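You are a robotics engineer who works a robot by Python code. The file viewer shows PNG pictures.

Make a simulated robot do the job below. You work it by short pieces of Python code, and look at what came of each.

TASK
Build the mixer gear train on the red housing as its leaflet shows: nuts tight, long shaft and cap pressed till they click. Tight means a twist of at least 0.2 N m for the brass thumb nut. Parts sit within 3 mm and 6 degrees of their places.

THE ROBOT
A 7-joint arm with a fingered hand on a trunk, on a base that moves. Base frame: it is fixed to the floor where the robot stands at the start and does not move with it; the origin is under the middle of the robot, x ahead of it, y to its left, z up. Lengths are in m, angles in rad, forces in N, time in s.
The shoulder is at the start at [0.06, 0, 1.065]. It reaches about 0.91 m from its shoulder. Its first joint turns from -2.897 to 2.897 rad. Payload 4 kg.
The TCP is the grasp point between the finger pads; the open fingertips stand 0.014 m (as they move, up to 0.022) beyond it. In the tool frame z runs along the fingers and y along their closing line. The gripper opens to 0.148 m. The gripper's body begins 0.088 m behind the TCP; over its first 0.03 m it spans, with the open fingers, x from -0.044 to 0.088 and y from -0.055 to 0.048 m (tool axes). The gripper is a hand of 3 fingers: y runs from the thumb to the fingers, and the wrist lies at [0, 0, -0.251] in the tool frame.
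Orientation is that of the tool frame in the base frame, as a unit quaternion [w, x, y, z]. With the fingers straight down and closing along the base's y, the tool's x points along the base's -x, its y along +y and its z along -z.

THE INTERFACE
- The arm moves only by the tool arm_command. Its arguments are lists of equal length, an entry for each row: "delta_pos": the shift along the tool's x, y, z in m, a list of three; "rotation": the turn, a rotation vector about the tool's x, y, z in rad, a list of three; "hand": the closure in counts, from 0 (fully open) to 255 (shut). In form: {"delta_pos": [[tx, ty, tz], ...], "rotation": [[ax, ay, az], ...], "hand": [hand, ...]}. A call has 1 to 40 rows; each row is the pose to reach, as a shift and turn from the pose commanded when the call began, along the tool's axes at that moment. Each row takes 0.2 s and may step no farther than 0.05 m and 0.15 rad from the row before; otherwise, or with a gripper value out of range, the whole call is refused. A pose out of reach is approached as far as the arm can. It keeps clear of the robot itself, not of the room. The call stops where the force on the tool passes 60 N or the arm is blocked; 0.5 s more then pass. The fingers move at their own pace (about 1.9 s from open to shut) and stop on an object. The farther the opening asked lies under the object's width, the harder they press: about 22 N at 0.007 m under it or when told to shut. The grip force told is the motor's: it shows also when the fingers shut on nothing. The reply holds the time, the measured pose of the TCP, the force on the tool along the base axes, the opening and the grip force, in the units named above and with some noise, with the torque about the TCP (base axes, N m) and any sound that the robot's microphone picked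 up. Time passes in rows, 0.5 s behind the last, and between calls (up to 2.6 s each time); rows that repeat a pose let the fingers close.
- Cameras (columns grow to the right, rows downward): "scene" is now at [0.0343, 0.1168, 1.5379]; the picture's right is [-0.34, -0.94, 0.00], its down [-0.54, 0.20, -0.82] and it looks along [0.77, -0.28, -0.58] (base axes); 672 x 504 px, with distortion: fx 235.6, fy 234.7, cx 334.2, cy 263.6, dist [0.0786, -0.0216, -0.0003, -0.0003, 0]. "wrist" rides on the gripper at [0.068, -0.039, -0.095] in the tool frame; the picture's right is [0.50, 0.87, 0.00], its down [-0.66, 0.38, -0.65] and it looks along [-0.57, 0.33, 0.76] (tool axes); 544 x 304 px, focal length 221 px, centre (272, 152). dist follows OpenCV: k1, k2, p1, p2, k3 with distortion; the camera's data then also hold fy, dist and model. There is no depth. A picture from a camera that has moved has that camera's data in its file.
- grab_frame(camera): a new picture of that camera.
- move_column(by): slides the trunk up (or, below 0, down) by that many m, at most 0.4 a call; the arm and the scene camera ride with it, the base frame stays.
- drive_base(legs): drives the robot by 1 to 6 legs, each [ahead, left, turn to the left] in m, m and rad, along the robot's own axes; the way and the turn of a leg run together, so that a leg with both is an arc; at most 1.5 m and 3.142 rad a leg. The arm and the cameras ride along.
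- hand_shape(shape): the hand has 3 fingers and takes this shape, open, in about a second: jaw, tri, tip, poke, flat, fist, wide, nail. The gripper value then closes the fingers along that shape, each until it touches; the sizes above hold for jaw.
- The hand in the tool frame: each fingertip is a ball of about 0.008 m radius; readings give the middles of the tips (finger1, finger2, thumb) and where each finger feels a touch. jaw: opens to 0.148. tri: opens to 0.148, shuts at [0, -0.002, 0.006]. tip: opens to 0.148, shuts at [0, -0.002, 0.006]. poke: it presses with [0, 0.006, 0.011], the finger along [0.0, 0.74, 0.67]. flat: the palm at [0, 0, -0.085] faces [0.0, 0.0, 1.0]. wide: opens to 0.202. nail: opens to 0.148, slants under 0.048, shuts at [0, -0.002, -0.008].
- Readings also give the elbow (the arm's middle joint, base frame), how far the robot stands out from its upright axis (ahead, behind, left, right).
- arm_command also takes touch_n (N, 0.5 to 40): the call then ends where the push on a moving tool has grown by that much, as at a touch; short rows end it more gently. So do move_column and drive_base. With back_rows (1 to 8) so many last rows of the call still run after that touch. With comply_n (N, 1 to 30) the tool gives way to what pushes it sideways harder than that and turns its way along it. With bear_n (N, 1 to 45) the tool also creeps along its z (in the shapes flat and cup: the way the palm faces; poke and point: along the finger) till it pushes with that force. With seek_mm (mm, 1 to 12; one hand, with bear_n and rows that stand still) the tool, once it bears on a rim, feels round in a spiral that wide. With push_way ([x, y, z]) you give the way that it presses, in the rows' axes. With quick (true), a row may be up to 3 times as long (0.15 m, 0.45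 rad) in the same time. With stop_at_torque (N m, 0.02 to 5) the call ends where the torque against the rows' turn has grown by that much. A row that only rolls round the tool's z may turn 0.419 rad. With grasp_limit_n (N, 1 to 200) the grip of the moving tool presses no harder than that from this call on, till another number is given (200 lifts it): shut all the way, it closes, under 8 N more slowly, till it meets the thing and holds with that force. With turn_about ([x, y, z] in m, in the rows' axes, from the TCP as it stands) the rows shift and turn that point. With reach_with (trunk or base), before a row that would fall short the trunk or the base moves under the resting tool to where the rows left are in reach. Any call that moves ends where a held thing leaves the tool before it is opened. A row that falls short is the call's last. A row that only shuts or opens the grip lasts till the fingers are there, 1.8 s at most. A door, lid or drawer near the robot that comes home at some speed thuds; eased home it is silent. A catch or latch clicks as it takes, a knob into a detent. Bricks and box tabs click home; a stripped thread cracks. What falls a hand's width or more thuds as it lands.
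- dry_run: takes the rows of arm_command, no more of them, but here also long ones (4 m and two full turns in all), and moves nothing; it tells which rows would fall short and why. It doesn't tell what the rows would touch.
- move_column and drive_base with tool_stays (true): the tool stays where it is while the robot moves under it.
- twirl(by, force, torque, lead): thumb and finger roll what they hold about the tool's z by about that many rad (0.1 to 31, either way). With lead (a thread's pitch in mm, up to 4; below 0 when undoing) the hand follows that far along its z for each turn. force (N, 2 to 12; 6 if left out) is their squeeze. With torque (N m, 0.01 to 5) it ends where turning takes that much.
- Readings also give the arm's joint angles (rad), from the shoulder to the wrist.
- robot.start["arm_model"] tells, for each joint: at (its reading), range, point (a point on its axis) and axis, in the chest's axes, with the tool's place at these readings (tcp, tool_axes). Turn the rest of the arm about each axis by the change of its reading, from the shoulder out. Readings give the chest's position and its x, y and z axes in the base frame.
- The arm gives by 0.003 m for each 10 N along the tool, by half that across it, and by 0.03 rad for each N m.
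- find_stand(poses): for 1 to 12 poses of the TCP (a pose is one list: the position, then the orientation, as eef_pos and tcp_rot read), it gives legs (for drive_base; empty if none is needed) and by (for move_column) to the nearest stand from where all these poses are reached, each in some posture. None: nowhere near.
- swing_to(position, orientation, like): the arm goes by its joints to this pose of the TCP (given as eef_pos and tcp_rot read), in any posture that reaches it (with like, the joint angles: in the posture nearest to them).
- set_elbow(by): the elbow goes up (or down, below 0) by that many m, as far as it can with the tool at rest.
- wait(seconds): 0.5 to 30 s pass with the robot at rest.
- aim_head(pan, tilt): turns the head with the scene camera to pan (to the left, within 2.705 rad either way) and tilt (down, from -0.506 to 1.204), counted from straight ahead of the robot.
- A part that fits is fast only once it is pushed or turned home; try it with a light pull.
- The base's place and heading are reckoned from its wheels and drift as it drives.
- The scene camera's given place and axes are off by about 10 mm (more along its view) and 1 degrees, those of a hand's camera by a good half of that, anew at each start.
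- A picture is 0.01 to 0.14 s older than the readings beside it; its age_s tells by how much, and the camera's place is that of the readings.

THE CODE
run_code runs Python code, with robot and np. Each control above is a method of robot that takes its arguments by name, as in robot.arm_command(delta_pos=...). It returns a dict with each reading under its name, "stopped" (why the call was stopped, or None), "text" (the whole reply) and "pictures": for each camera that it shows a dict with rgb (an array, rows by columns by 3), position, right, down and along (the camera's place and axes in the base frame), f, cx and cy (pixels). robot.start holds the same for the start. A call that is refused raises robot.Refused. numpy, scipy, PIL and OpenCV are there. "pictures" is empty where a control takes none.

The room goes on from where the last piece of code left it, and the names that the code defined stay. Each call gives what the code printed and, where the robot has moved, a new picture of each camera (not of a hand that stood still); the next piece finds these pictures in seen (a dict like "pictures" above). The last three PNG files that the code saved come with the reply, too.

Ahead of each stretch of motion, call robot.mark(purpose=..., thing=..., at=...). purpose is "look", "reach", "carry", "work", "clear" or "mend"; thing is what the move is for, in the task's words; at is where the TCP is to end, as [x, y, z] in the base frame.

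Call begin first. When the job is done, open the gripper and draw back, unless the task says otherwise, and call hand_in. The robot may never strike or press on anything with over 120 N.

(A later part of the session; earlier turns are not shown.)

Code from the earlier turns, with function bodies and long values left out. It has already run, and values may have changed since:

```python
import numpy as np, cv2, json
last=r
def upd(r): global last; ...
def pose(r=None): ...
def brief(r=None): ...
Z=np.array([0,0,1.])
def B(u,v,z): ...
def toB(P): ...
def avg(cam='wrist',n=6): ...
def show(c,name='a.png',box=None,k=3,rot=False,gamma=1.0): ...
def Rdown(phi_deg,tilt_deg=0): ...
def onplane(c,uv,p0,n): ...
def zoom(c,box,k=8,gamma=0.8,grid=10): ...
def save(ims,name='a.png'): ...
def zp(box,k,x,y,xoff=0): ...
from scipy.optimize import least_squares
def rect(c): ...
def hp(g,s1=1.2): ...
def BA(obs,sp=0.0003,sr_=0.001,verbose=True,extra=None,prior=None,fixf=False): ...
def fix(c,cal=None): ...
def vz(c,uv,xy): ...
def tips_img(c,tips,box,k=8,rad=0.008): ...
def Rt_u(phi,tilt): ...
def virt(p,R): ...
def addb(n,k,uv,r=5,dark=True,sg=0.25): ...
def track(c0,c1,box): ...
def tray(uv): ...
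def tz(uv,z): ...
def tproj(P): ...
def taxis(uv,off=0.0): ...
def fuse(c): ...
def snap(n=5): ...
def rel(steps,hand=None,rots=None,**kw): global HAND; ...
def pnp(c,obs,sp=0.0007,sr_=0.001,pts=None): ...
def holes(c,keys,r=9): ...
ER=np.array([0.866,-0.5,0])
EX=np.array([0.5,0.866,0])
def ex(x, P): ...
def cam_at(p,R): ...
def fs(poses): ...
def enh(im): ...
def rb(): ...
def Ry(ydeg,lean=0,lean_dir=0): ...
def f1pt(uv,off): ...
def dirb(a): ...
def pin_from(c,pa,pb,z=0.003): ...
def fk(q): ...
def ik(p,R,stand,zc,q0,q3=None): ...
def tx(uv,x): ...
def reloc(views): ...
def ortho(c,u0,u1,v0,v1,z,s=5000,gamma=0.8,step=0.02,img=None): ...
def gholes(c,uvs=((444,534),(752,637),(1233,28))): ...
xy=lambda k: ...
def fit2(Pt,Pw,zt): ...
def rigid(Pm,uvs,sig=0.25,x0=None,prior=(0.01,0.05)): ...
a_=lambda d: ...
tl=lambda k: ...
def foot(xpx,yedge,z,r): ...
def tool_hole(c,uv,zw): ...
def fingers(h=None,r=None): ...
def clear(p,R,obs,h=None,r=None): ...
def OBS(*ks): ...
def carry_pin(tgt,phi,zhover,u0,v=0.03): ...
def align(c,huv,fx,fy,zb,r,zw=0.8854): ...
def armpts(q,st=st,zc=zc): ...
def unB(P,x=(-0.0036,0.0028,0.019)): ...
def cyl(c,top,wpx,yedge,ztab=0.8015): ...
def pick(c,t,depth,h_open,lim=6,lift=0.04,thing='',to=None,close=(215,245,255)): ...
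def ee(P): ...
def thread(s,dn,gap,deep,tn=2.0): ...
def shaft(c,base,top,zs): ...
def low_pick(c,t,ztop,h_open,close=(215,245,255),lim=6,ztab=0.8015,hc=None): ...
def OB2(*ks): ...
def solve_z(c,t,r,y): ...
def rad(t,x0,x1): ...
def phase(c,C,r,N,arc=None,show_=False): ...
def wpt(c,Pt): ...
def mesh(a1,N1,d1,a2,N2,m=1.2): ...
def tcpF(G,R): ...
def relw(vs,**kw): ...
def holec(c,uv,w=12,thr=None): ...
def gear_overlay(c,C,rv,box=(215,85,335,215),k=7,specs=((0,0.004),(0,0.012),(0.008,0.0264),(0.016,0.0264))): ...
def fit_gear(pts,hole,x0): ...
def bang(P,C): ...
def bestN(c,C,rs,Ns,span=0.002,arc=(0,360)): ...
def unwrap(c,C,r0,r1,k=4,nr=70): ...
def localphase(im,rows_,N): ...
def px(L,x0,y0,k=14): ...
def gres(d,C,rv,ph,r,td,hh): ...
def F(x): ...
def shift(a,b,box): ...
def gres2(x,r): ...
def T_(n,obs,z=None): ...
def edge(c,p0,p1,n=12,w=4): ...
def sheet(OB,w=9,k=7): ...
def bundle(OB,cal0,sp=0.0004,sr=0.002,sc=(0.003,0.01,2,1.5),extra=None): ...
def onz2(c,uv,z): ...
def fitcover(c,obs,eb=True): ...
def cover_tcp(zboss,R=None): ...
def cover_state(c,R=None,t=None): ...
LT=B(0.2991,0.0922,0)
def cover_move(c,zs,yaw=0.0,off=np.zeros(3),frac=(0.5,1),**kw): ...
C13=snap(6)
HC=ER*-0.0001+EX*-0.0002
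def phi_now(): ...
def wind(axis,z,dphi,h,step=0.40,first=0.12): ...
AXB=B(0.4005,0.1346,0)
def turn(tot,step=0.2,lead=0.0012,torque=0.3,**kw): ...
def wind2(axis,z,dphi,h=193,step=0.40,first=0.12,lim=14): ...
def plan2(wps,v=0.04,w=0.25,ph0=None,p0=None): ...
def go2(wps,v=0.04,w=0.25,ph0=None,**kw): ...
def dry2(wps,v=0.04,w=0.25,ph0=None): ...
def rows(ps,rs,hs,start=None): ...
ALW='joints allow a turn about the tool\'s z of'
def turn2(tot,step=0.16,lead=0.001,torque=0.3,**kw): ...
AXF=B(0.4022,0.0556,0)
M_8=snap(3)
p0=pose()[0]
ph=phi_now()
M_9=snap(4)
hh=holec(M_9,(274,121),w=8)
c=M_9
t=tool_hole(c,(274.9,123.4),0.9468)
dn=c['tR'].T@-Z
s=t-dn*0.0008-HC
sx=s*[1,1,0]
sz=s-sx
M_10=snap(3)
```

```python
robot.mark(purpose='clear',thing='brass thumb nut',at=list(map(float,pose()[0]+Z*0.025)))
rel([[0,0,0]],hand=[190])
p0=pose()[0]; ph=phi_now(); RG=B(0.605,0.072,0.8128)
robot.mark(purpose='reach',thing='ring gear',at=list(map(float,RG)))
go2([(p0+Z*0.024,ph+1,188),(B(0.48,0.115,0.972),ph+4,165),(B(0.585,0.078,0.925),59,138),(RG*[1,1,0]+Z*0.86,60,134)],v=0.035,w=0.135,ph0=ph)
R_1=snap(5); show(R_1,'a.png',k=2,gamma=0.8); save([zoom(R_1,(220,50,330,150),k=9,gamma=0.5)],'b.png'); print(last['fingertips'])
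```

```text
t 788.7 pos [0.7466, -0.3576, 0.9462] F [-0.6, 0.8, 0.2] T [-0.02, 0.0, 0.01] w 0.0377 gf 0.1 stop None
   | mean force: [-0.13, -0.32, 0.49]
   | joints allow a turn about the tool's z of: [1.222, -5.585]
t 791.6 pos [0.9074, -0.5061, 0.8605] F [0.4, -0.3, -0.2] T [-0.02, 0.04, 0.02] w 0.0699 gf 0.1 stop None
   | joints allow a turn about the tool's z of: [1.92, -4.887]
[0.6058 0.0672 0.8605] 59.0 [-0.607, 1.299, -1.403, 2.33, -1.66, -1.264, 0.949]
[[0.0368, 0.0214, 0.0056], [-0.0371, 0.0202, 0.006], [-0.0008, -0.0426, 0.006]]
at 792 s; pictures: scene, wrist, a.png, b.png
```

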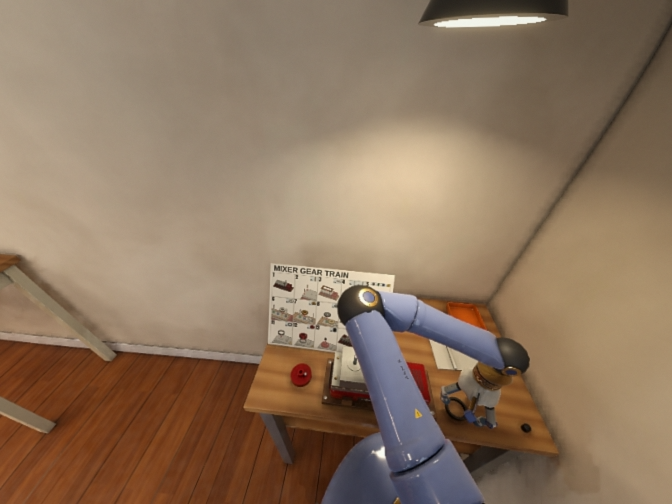

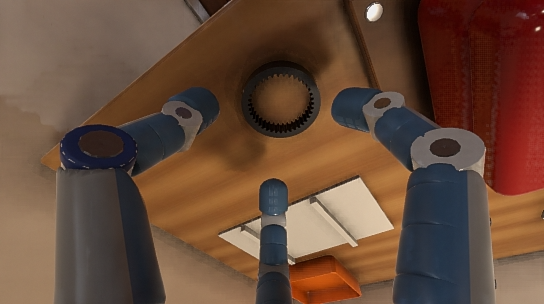

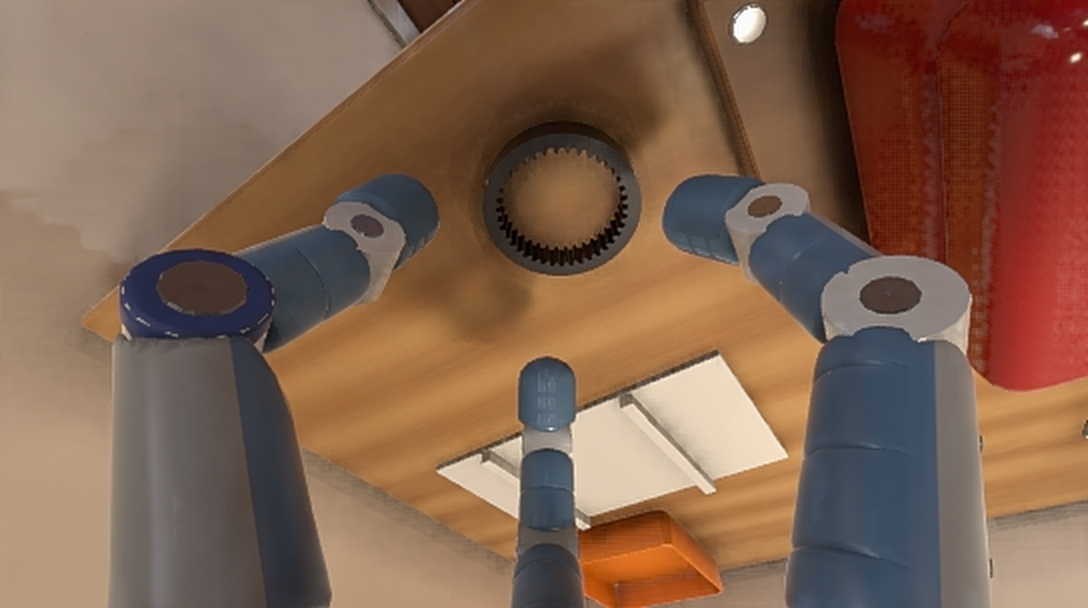

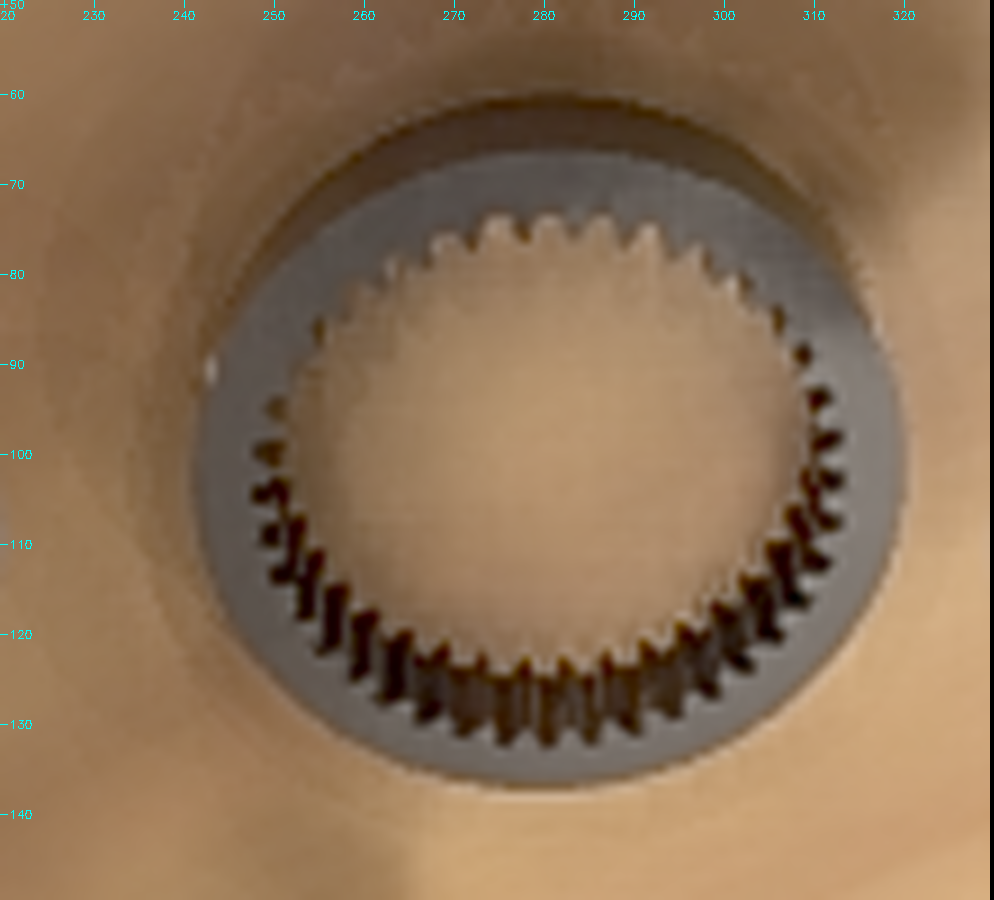

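```python
def circ(c,pts,zw):
    P=np.array([tool_hole(c,uv,zw) for uv in pts]); so=least_squares(lambda x:np.linalg.norm(P[:,:2]-x[:2],axis=1)-x[2],[*P[:,:2].mean(0),0.02])
    return np.r_[so.x[:2],P[:,2].mean()],so.x[2],np.round(so.fun*1e3,1)
c=R_1
top_=px([(195,470),(906,450),(550,150),(545,790),(290,690),(815,680),(790,240),(305,250)],220,50,9)
bot_=px([(550,95),(400,125),(700,122),(300,195),(800,195)],220,50,9)
for z in (0.8108,0.8128,0.8148):
    C_,r_,e_=circ(c,top_,z); print(z,ee(C_),r_,e_,toB(wpt(c,C_)))
    for zb in (0.7995,0.8005,0.8015): print('    ',zb,np.round([np.linalg.norm((tool_hole(c,uv,zb)-C_)[:2]) for uv in bot_],4))
C_,r_,e_=circ(c,top_,0.8128)
print('teeth tips r',[np.round(np.linalg.norm((tool_hole(c,uv,0.8128)-C_)[:2]),4) for uv in px([(524,243),(576,238),(288,450),(808,440)],220,50,9)],'root',[np.round(np.linalg.norm((tool_hole(c,uv,0.8128)-C_)[:2]),4) for uv in px([(550,215),(548,748),(254,452),(843,438)],220,50,9)])
print('boss',circ(C13,[(172,191),(245.8,194),(207,169.5),(212,215.5)],0.9351)[1])
```

```text
0.8108 ER -0.93 EX 4.85 z 49.71 0.029099710371795248 [ 0.1  0.1  0.3  0.  -0.2  0.2 -0.4 -0. ] [0.6026 0.0712 0.8108]
     0.7995 [0.0296 0.0298 0.0297 0.0297 0.0294]
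     0.8005 [0.0299 0.0301 0.03   0.0299 0.0296]
     0.8015 [0.0302 0.0305 0.0303 0.0302 0.0297]
0.8128 ER 0.20 EX 4.75 z 47.71 0.028700380584746877 [ 0.1  0.1  0.3  0.  -0.2  0.2 -0.4 -0. ] [0.6021 0.0701 0.8128]
     0.7995 [0.0284 0.0288 0.0287 0.0288 0.0286]
     0.8005 [0.0288 0.0291 0.029  0.029  0.0288]
     0.8015 [0.0291 0.0294 0.0293 0.0293 0.029 ]
0.8148 ER 1.32 EX 4.65 z 45.71 0.02830105079770257 [ 0.1  0.1  0.3  0.  -0.2  0.1 -0.4 -0. ] [0.6016 0.0691 0.8148]
     0.7995 [0.0273 0.0277 0.0278 0.028  0.0279]
     0.8005 [0.0277 0.028  0.028  0.0282 0.028 ]
     0.8015 [0.028  0.0283 0.0283 0.0284 0.0282]
teeth tips r [np.float64(0.0223), np.float64(0.0226), np.float64(0.0217), np.float64(0.0213)] root [np.float64(0.0243), np.float64(0.024), np.float64(0.0243), np.float64(0.024)]
boss 0.022339784164456793
at 792 s; pictures: none, as the robot has not moved
```

```python
Pb=np.array([tz(uv,-0.0135) for uv in [(170.7,189),(245.8,195.5),(205,170.3),(213,215.7),(180,176.3),(235,178.5)]]); so=least_squares(lambda x:np.linalg.norm(Pb[:,:2]-x[:2],axis=1)-x[2],[-0.04,-0.02,0.02]); print(so.x,so.fun)
c=R_1; C_,r_,e_=circ(c,top_,0.813); dn=c['tR'].T@-Z
s=C_+dn*0.0125-np.array([0,0,0.0153])-HC; print(ee(s)); sx=s*[1,1,0]; sz=s-sx; d=sz[2]
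rel([sx*0.5+sz*0.12,sx+sz*0.32,sx+sz*0.55]+[sx+[0,0,d+k] for k in (-0.012,-0.007,-0.003,-0.001,0.0005,0.002)],hand=[134,134,136,138,140,142,142,142,142],touch_n=3)
print(toB(pose()[0]),last['fingertips'])
R_2=snap(3); save([zoom(R_2,(195,80,355,220),k=6,gamma=0.55)],'b.png')
```

```text
[-0.0421 -0.0202  0.022 ] [ 0.0006 -0.0003 -0.0003 -0.0001 -0.0005  0.0007]
ER 0.41 EX 4.92 z 44.71
t 794.0 pos [0.9047, -0.5011, 0.8156] F [0.0, 0.3, 1.4] T [-0.01, 0.0, 0.02] w 0.0654 gf 0.1 stop None
   | touch: [[0.0355, 0.0207, 0.0146], [-0.0353, 0.02, 0.0152], -]
   | joints allow a turn about the tool's z of: [1.92, -3.84]
[0.6012 0.0706 0.8156] [[0.0345, 0.02, 0.0062], [-0.0347, 0.0203, 0.006], [-0.0002, -0.0399, 0.0059]]
at 794 s; pictures: scene, wrist, b.png
```

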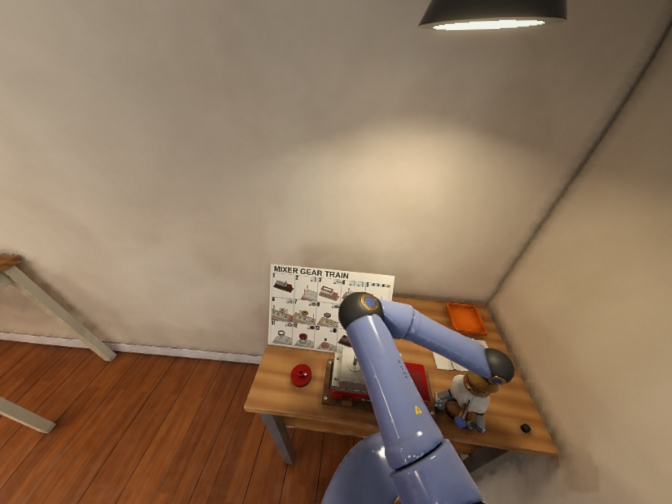

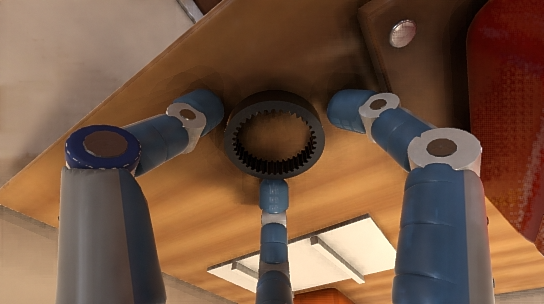

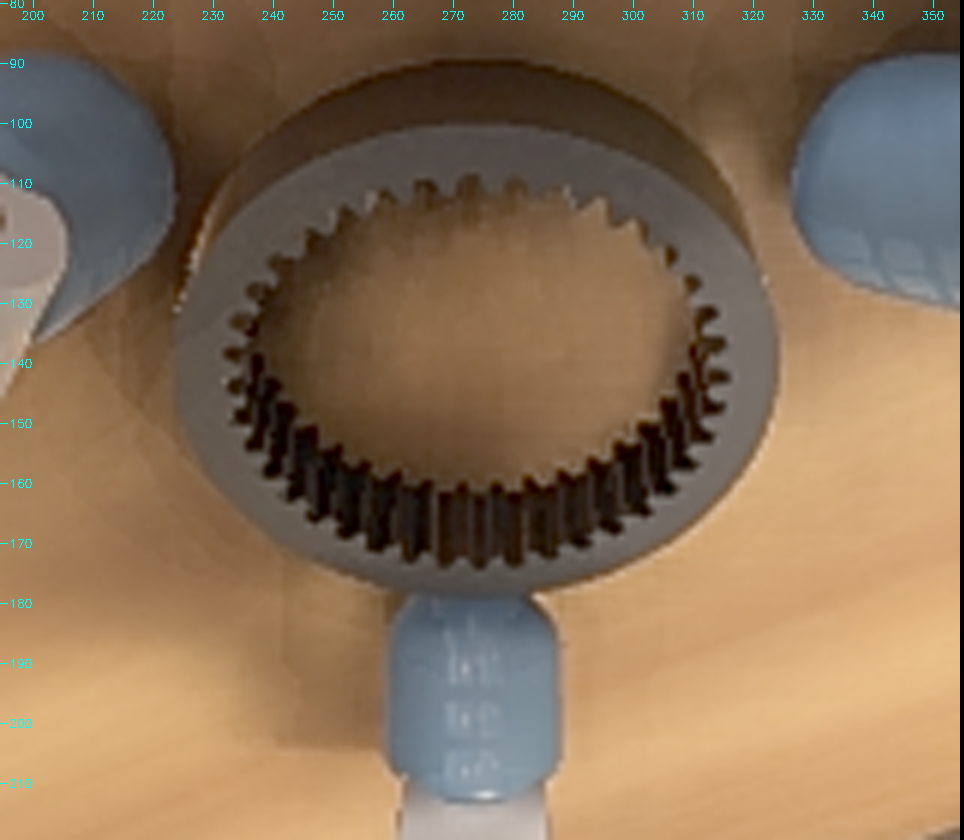

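```python
rel([[0,0,0]]*3,hand=[165,200,255],grasp_limit_n=8)
print(last['fingertips']); R_3=snap(3)
robot.mark(purpose='carry',thing='ring gear',at=list(map(float,B(0.299,0.092,0.947))))
rel([[0,0,-d] for d in (0.003,0.009,0.018,0.028)])
print(toB(pose()[0]),last['fingertips'])
R_4=snap(3); save([zoom(R_3,(205,80,345,200),k=5,gamma=0.55),zoom(R_4,(205,80,345,200),k=5,gamma=0.55)],'b.png')
print(shift(R_3,R_4,(255,155,295,180)))
```

```text
t 795.5 pos [0.9046, -0.501, 0.8151] F [1.2, 0.6, 3.1] T [0.04, -0.04, 0.02] w 0.0548 gf 8.4 stop None
   | mean force: [0.23, 0.58, 2.38]
   | touch: [[0.0255, 0.0151, 0.0067], [-0.0256, 0.015, 0.0071], [-0.0001, -0.0279, 0.0047]]
   | joints allow a turn about the tool's z of: [1.92, -3.84]
[[0.0282, 0.0167, 0.0055], [-0.0305, 0.0168, 0.0047], [0.0008, -0.0345, 0.0044]]
t 796.6 pos [0.9057, -0.503, 0.8433] F [-0.7, -0.5, -0.7] T [0.02, -0.02, 0.0] w 0.0547 gf 7.9 stop None
   | touch: [[0.0241, 0.014, 0.0058], [-0.0246, 0.014, 0.0052], [0.0006, -0.0274, 0.0049]]
   | joints allow a turn about the tool's z of: [1.92, -4.014]
[0.6029 0.0693 0.8433] [[0.0297, 0.0173, 0.006], [-0.0305, 0.0168, 0.0047], [0.0008, -0.0345, 0.0044]]
(array([-0.15,  0.75], dtype=float32), 0.701)
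at 797 s; pictures: scene, wrist, b.png
```

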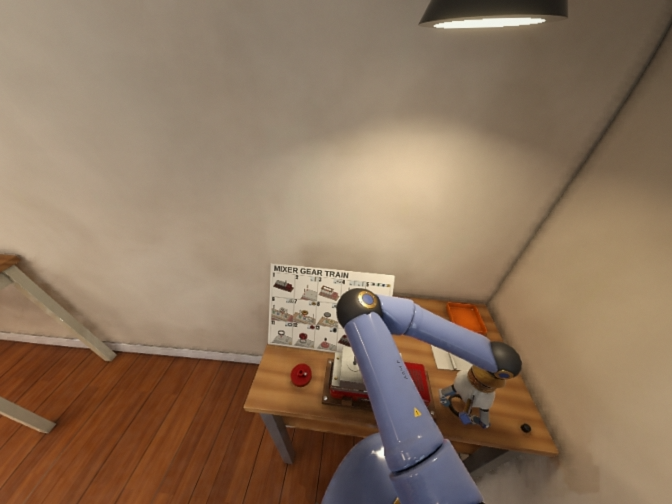

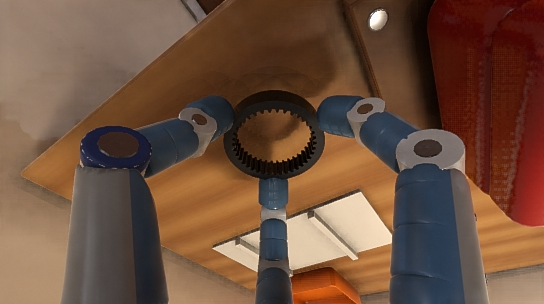

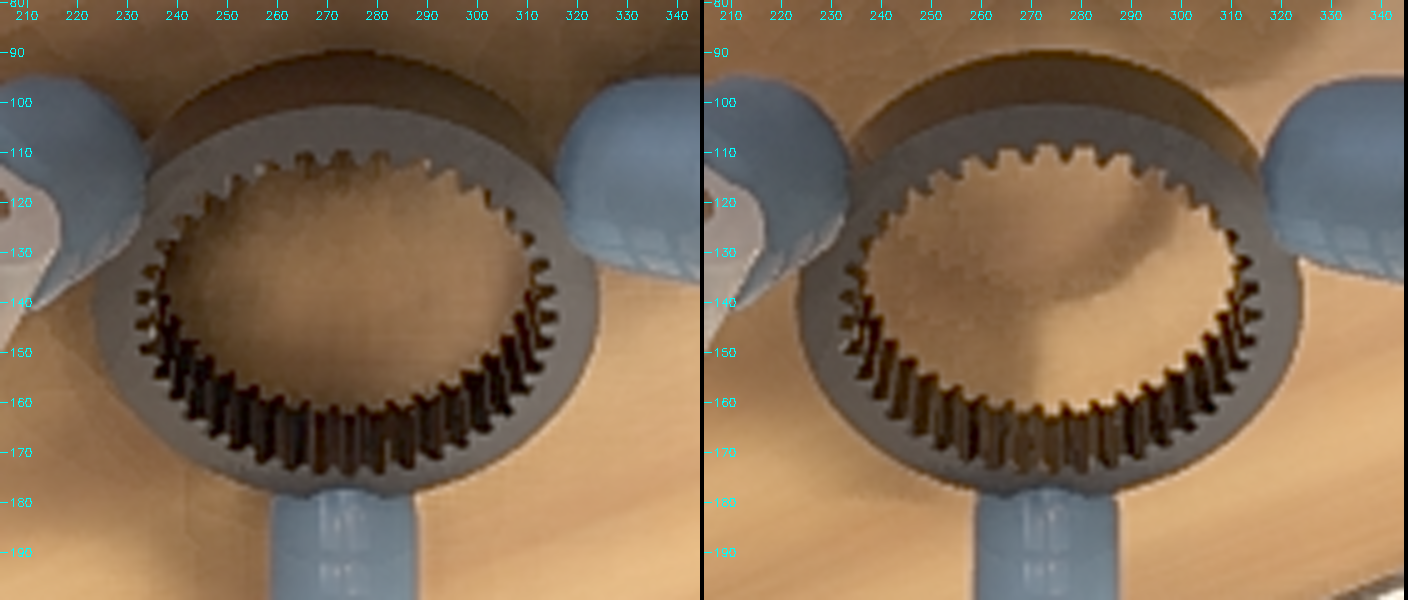

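```python
p0=pose()[0]
wp=[(B(0.585,0.072,0.925),60,255),(B(0.48,0.082,0.995),60,255),(B(0.345,0.090,1.008),60,255),(LT+Z*0.998,60,255),(LT+Z*0.958,60,255)]
ps,rs,hs=plan2(wp,v=0.033)
print([np.round(toB(p_),3).tolist() for p_ in ps])
go2(wp,v=0.033,w=0.135)
R_5=snap(6); show(R_5,'a.png',k=2,gamma=0.8); save([zoom(R_5,(205,75,345,195),k=8,gamma=0.7)],'b.png')
```

```text
[[0.602, 0.069, 0.859], [0.597, 0.07, 0.892], [0.587, 0.072, 0.92], [0.573, 0.073, 0.942], [0.549, 0.076, 0.964], [0.519, 0.079, 0.981], [0.489, 0.081, 0.993], [0.46, 0.083, 0.998], [0.429, 0.085, 1.003], [0.397, 0.087, 1.006], [0.365, 0.089, 1.008], [0.333, 0.091, 1.007], [0.3, 0.092, 1.0], [0.299, 0.092, 0.976], [0.299, 0.092, 0.958]]
t 800.0 pos [0.6405, -0.3498, 0.9573] F [-0.1, 0.1, -0.6] T [-0.02, 0.01, 0.02] w 0.0544 gf 7.6 stop None
   | touch: [[0.0243, 0.015, 0.0064], [-0.026, 0.0139, 0.0046], [-0.0005, -0.0278, 0.0048]]
   | joints allow a turn about the tool's z of: [1.047, -5.76]
[0.2977 0.0945 0.9573] 59.7 [-1.548, 1.405, -1.763, 2.215, -1.819, -1.628, 1.932]
at 800 s; pictures: scene, wrist, a.png, b.png
```

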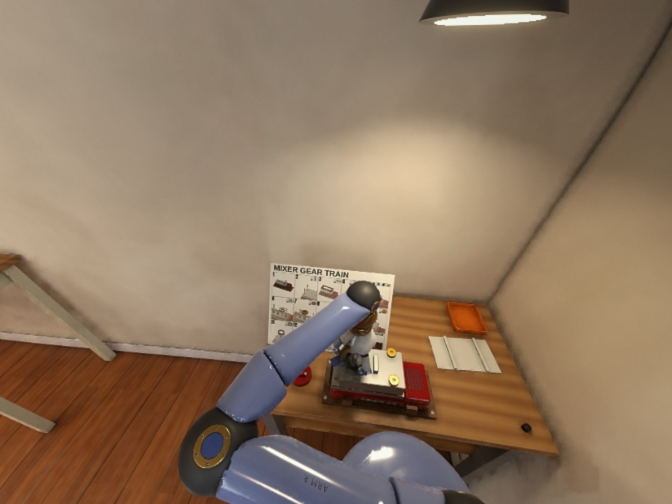

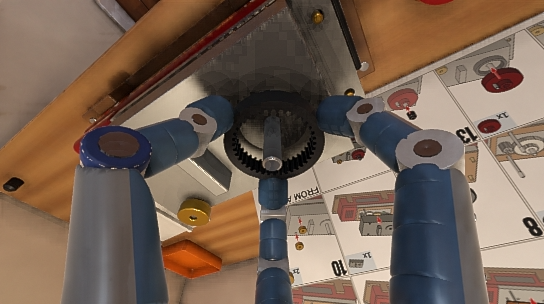

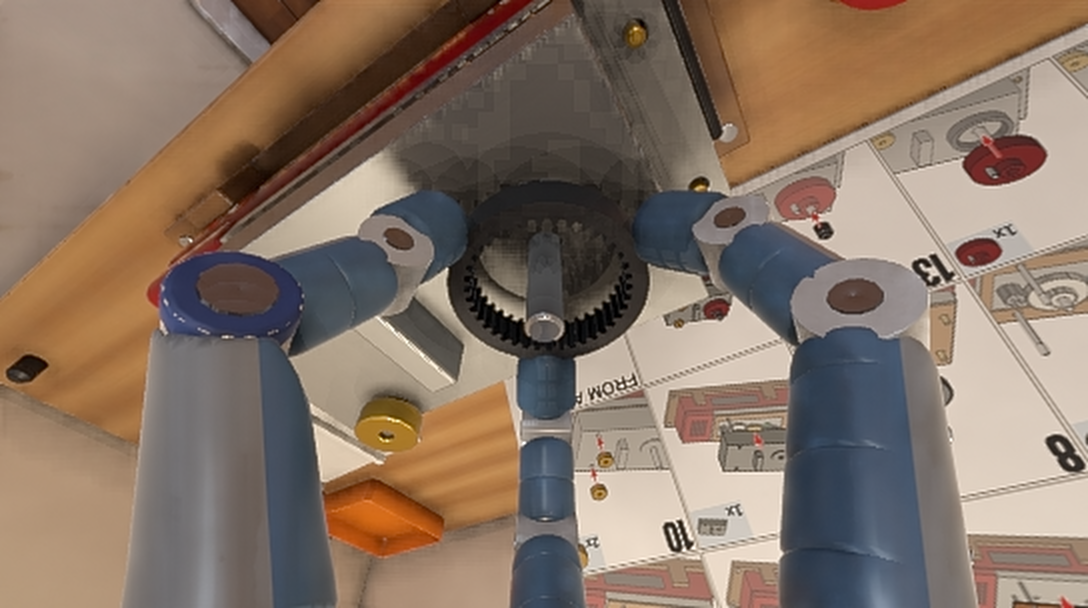

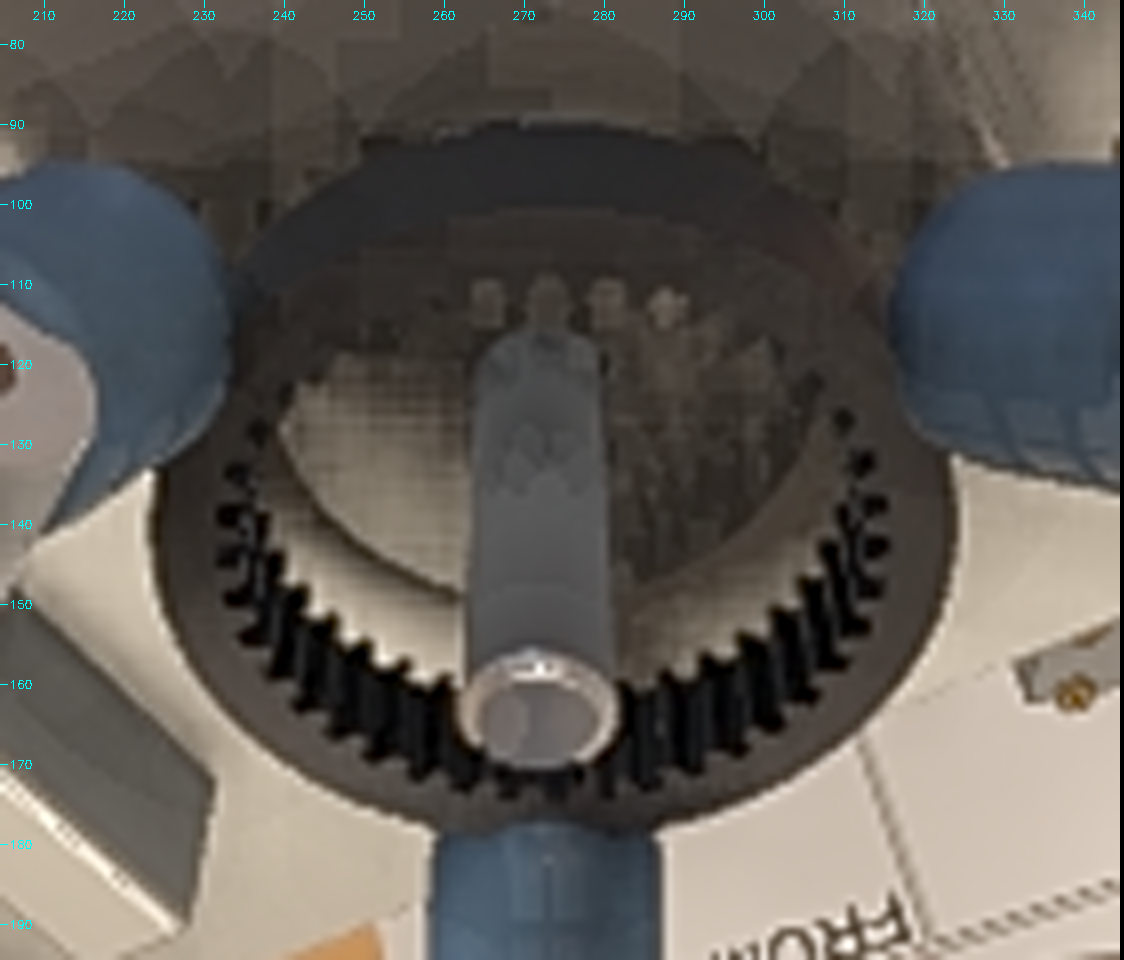

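```python
c=R_5; dn=c['tR'].T@-Z; print(dn,toB(c['tp']))
def circt(pts,zt,r=None):
    P=np.array([tz(uv,zt) for uv in pts]); so=least_squares(lambda x:np.linalg.norm(P[:,:2]-x[:2],axis=1)-x[2],[*P[:,:2].mean(0),0.02])
    return np.r_[so.x[:2],zt],so.x[2],np.round(so.fun*1e3,1)
rt=px([(148,520),(960,515),(550,206),(200,680),(900,690),(330,795),(760,790)],205,75,8)
print('on bench',ee(circ(R_3,[(223.3,139),(324.5,138),(274,100.3),(245,172.5),(302,172.7)],0.8133)[0]))
for zt in (0.0015,0.0025,0.0035): C_,r_,e_=circt(rt,zt); print(ee(C_),r_,e_)
bs=px([(283,432),(320,505),(385,565),(455,592),(630,592),(700,560),(770,490),(812,420)],205,75,8)
for zw in (0.9345,0.9355): C_,r_,e_=circ(c,bs,zw); print('boss',ee(C_),r_,e_,toB(wpt(c,C_)))
t=tool_hole(c,(271.8,164.7),0.9722); print('shaft top',ee(t),toB(wpt(c,t)),'-> at boss',ee(t+dn*0.037))
b=tool_hole(c,(271.8,115.2),0.9351); print('foot',ee(b-ER*0.005))
print('tips',ee(np.mean(last['fingertips'],0)))
```

```text
[-0.0041  0.0031  1.    ] [0.2975 0.0941 0.9569]
on bench ER 0.27 EX -0.42 z 1.72
ER 0.42 EX -0.66 z 1.50 0.02885635254300056 [-0.2  0.1  0.  -0.2  0.2  0.5 -0.5]
ER -0.41 EX -0.65 z 2.50 0.029152205537171887 [-0.2  0.1  0.  -0.2  0.2  0.5 -0.5]
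ER -1.23 EX -0.63 z 3.50 0.02944805854762836 [-0.2  0.1  0.  -0.2  0.2  0.5 -0.5]
boss ER 0.99 EX -1.36 z 22.37 0.021596695526218974 [-0.2 -0.   0.3  0.   0.  -0.1 -0.4  0.4] [0.2981 0.0925 0.9346]
boss ER 1.67 EX -1.37 z 21.37 0.021415022736425492 [-0.2 -0.   0.3  0.   0.  -0.1 -0.4  0.4] [0.2978 0.0919 0.9356]
shaft top ER 1.72 EX -1.56 z -15.26 [0.298  0.0919 0.9722] -> at boss ER 1.53 EX -1.54 z 21.74
foot ER 3.26 EX -1.73 z 21.87
tips ER -0.43 EX -0.59 z 5.07
at 800 s; pictures: none, as the robot has not moved
```

```python
s=ER*0.0012+EX*-0.00085; z0=pose()[0][2]
rel([s*0.7+dn*0.0015]+[s+dn*d for d in (0.0035,0.0055,0.0068,0.008,0.0092,0.0104,0.0116,0.0128,0.014)],touch_n=3)
print('went',z0-pose()[0][2],toB(pose()[0]),last['fingertips'])
R_6=snap(5); save([zoom(R_6,(205,75,345,205),k=8,gamma=0.7)],'b.png')
```

```text
t 802.1 pos [0.6401, -0.35, 0.9497] F [-0.6, 0.2, -0.4] T [-0.02, 0.02, -0.01] w 0.0549 gf 7.9 stop stopped in row 8: the force on the tool changed by as much as was asked; the commanded pose now lies on the row's line, as far along as the tool got
   | touch: [[0.0248, 0.014, 0.0047], [-0.026, 0.0122, 0.0044], [0.0, -0.0286, 0.0047]]
   | joints allow a turn about the tool's z of: [1.047, -5.76]
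   | stopped in row 8: the force on the tool changed by as much as was asked; the commanded pose now lies on the row's line, as far along as the tool got
went 0.007600000000000051 [0.2974 0.0941 0.9497] [[0.0286, 0.0161, 0.0045], [-0.0311, 0.016, 0.0049], [0.0008, -0.0345, 0.0044]]
at 802 s; pictures: scene, wrist, b.png
```

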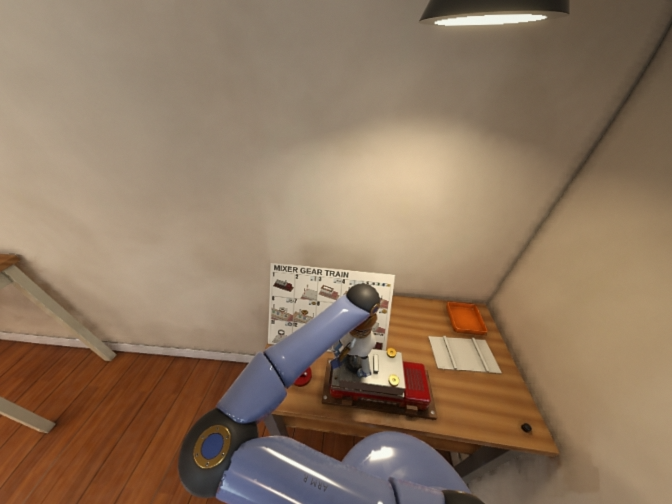

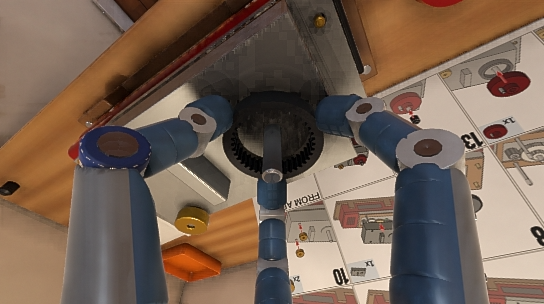

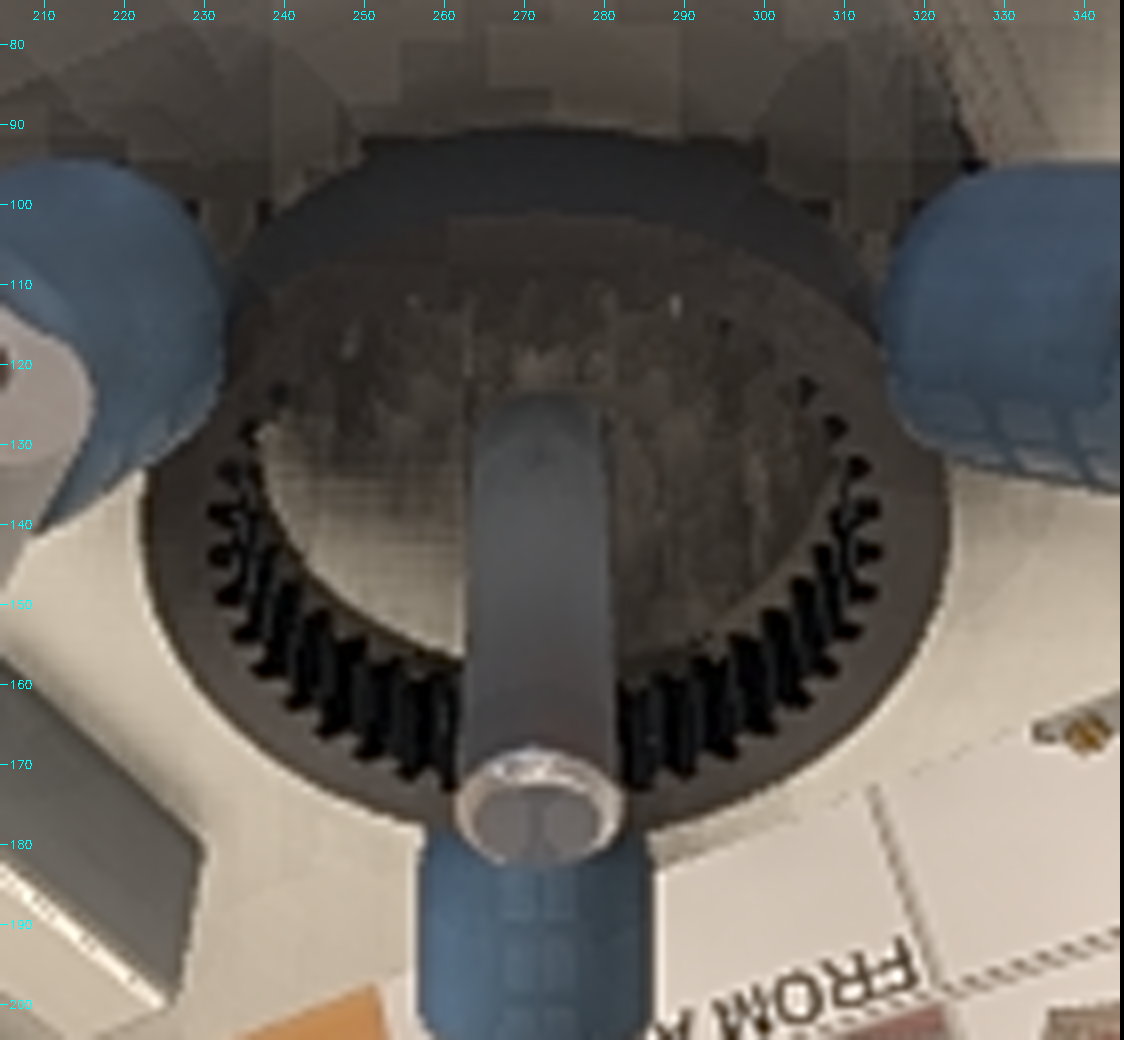

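```python
c=R_6; dn=c['tR'].T@-Z; print(dn,toB(c['tp']))
rt=px([(140,520),(951,515),(545,212),(192,680),(890,690),(325,797),(755,792)],205,75,8)
for zt in (0.001,0.002): C_,r_,e_=circt(rt,zt); print(ee(C_),r_,e_)
bs=px([(262,470),(290,560),(350,618),(455,660),(625,655),(720,620),(790,550),(822,470)],205,75,8)
for zw in (0.9345,0.9355): C_,r_,e_=circ(c,bs,zw); print('boss',ee(C_),r_,e_,toB(wpt(c,C_)))
t=tool_hole(c,(271.9,176.2),0.9722); print('shaft top',ee(t),toB(wpt(c,t)),'-> at boss',ee(t+dn*0.037))
tips_=px([(272,575),(330,628),(385,660),(425,680),(660,672),(740,640),(800,590),(828,520)],205,75,8)
print('teeth tips at bottom',*[ee(circt(tips_,0.0145)[0]),circt(tips_,0.0145)[1]])
save([zoom(R_6,(228,120,320,178),k=12,gamma=0.5)],'b.png')
```

```text
[-0.004   0.0015  1.    ] [0.2977 0.0943 0.9489]
ER 0.54 EX -1.26 z 1.00 0.02863656298867349 [-0.1  0.2 -0.  -0.2  0.   0.4 -0.4]
ER -0.29 EX -1.25 z 2.00 0.02893167541312479 [-0.1  0.2 -0.  -0.2  0.   0.5 -0.4]
boss ER 0.66 EX -1.64 z 14.35 0.021933222692915567 [-0.5  0.4  0.4 -0.1 -0.6  0.2  0.1  0.1] [0.2988 0.0929 0.9345]
boss ER 1.39 EX -1.65 z 13.36 0.02173523316591195 [-0.5  0.4  0.4 -0.1 -0.6  0.2  0.1  0.1] [0.2984 0.0923 0.9355]
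shaft top ER 1.79 EX -1.49 z -23.29 [0.2982 0.0921 0.9722] -> at boss ER 1.63 EX -1.52 z 13.71
teeth tips at bottom ER -0.50 EX -1.55 z 14.50 0.023886263788077143
at 802 s; pictures: b.png
```

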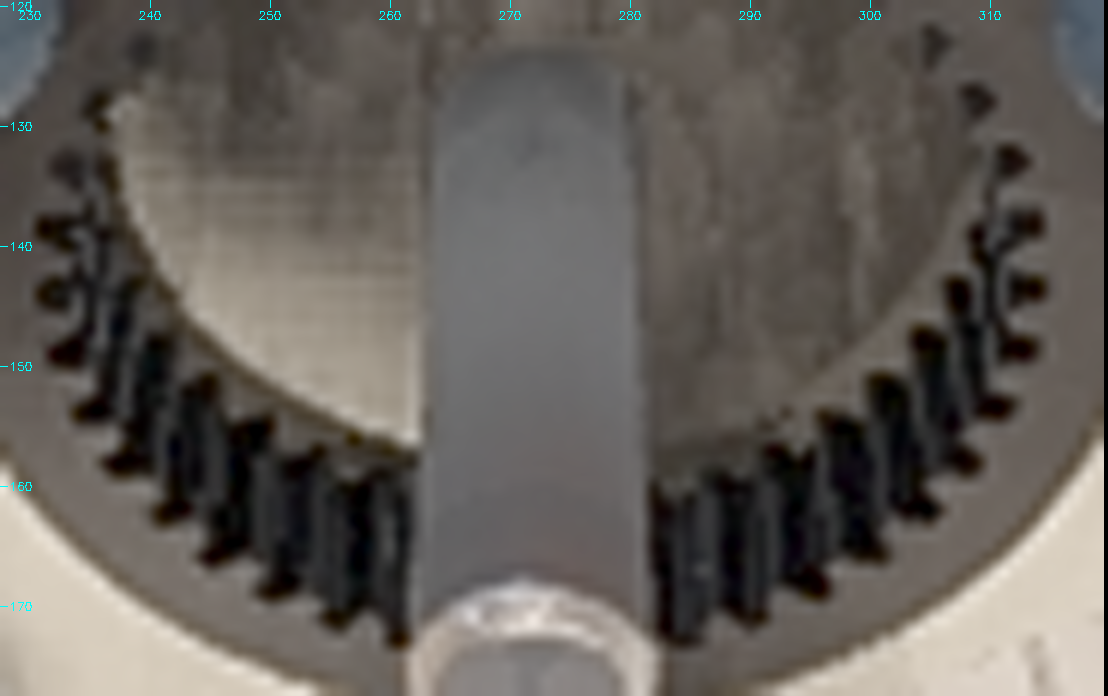

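```python
s=ER*0.0013+EX*-0.0003; z0=pose()[0][2]
rel([s*0.5-dn*0.0003,s+dn*0.0002]+[s+dn*d for d in (0.0008,0.0016,0.0026,0.0036,0.0046,0.0056,0.0066)],touch_n=4)
print('went',z0-pose()[0][2],toB(pose()[0]),last['fingertips'])
R_7=snap(5); save([zoom(R_7,(205,75,345,205),k=8,gamma=0.6)],'b.png'); print(toB(R_7['tp']))
```

```text
t 803.8 pos [0.6393, -0.3518, 0.9487] F [-1.3, -0.1, -0.2] T [0.01, 0.0, 0.02] w 0.0549 gf 8.0 stop stopped in row 6: the force on the tool changed by as much as was asked; the commanded pose now lies on the row's line, as far along as the tool got
   | touch: [[0.0236, 0.0151, 0.005], [-0.0263, 0.0142, 0.0051], [-0.0004, -0.0281, 0.0052]]
   | joints allow a turn about the tool's z of: [1.047, -5.76]
   | stopped in row 6: the force on the tool changed by as much as was asked; the commanded pose now lies on the row's line, as far along as the tool got
went 0.0010000000000000009 [0.2974 0.0922 0.9487] [[0.0286, 0.0161, 0.0045], [-0.03, 0.0174, 0.0052], [0.0008, -0.0345, 0.0044]]
[0.2979 0.0918 0.9486]
at 804 s; pictures: scene, wrist, b.png
```

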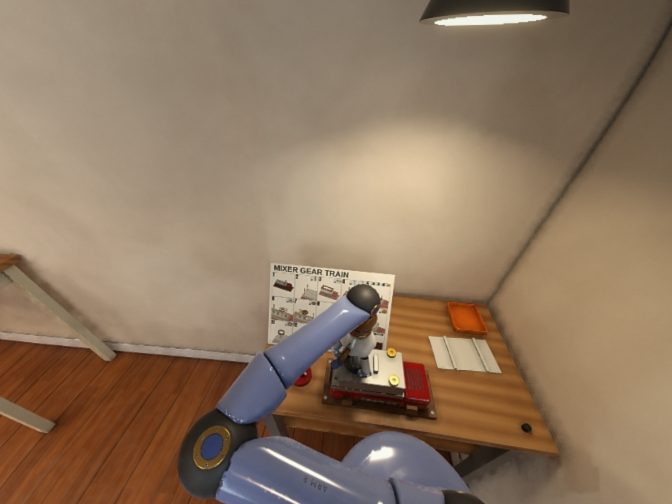

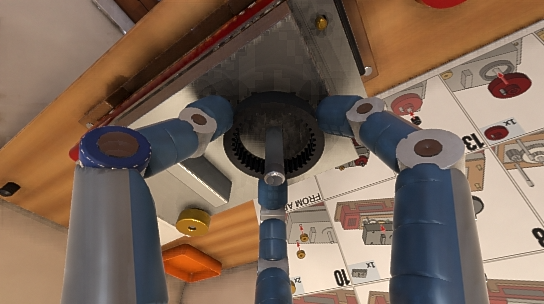

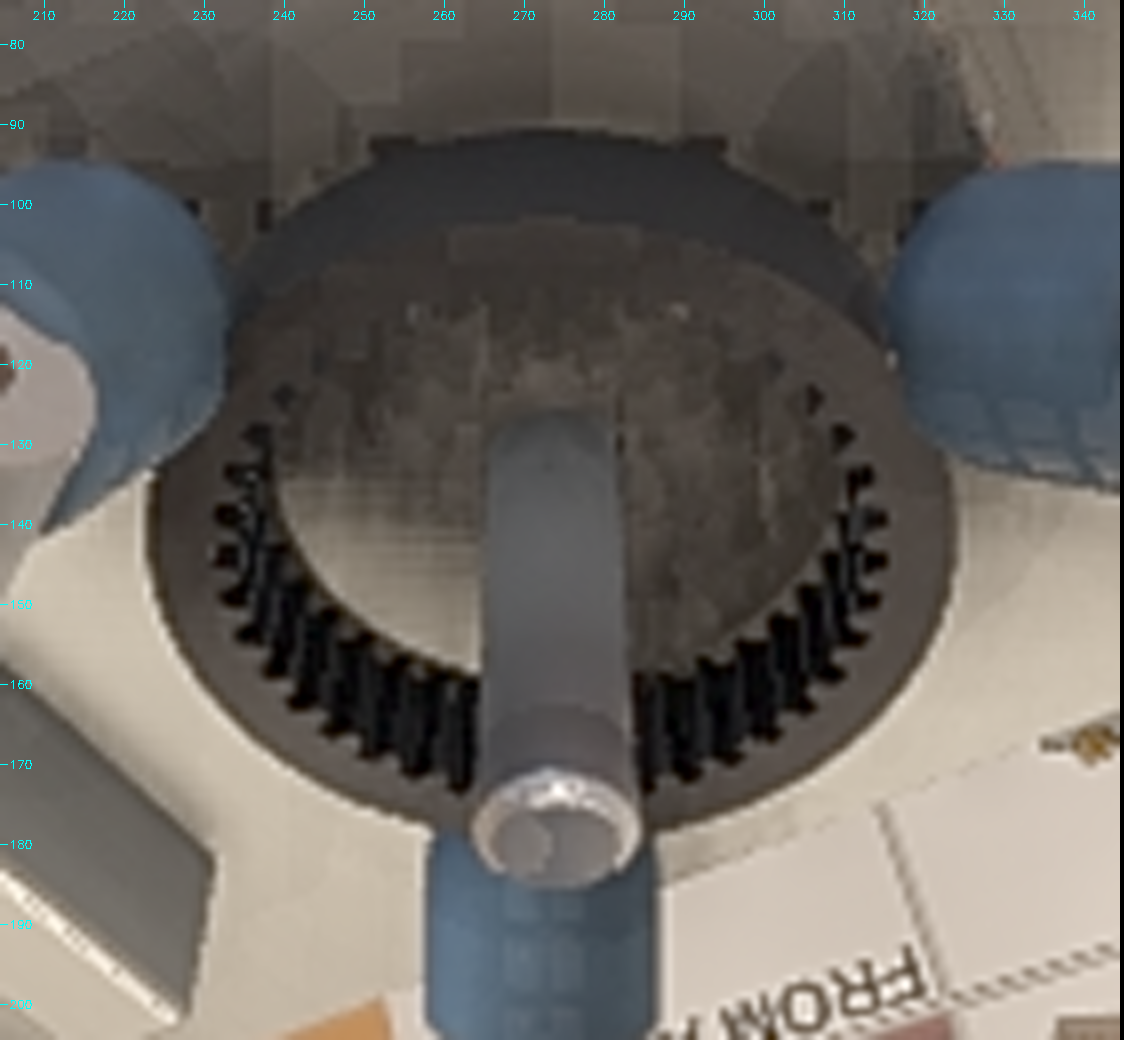

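```python
c=R_7; dn=c['tR'].T@-Z; print(dn,toB(c['tp']))
rt=px([(146,525),(958,522),(550,216),(198,682),(897,692),(332,798),(762,793)],205,75,8)
for zt in (0.0005,0.0015): C_,r_,e_=circt(rt,zt); print(ee(C_),r_,e_)
t=tool_hole(c,(274.1,179.7),0.9722); print('shaft top',ee(t),toB(wpt(c,t)),'-> at boss',ee(t+dn*0.037))
save([np.vstack([zoom(R_6,(228,120,320,170),k=12,gamma=0.45),zoom(R_7,(228,120,320,170),k=12,gamma=0.45)])],'b.png')
cs=avg('scene',8); save([zoom(cs,(320,335,400,405),k=12)],'a.png')
upd(robot.wait(seconds=1)); brief()
```

```text
[-0.0047  0.0004  1.    ] [0.2979 0.0918 0.9486]
ER 0.76 EX -0.78 z 0.50 0.028494791599217213 [-0.   0.2 -0.1 -0.1  0.1  0.3 -0.4]
ER -0.07 EX -0.77 z 1.50 0.028789963941625085 [-0.   0.2 -0.1 -0.1  0.1  0.3 -0.4]
shaft top ER -0.32 EX -0.39 z -23.65 [0.2984 0.0919 0.9722] -> at boss ER -0.48 EX -0.46 z 13.35
t 804.8 pos [0.6394, -0.3517, 0.9487] F [-0.7, -0.5, -1.0] T [0.01, 0.0, -0.02] w 0.0549 gf 8.1 stop None
   | mean force: [0.22, -0.08, -0.47]
   | touch: [[0.0244, 0.0156, 0.0053], [-0.0257, 0.0141, 0.0051], [-0.0001, -0.0285, 0.0047]]
at 805 s; pictures: scene, wrist, b.png, a.png
```

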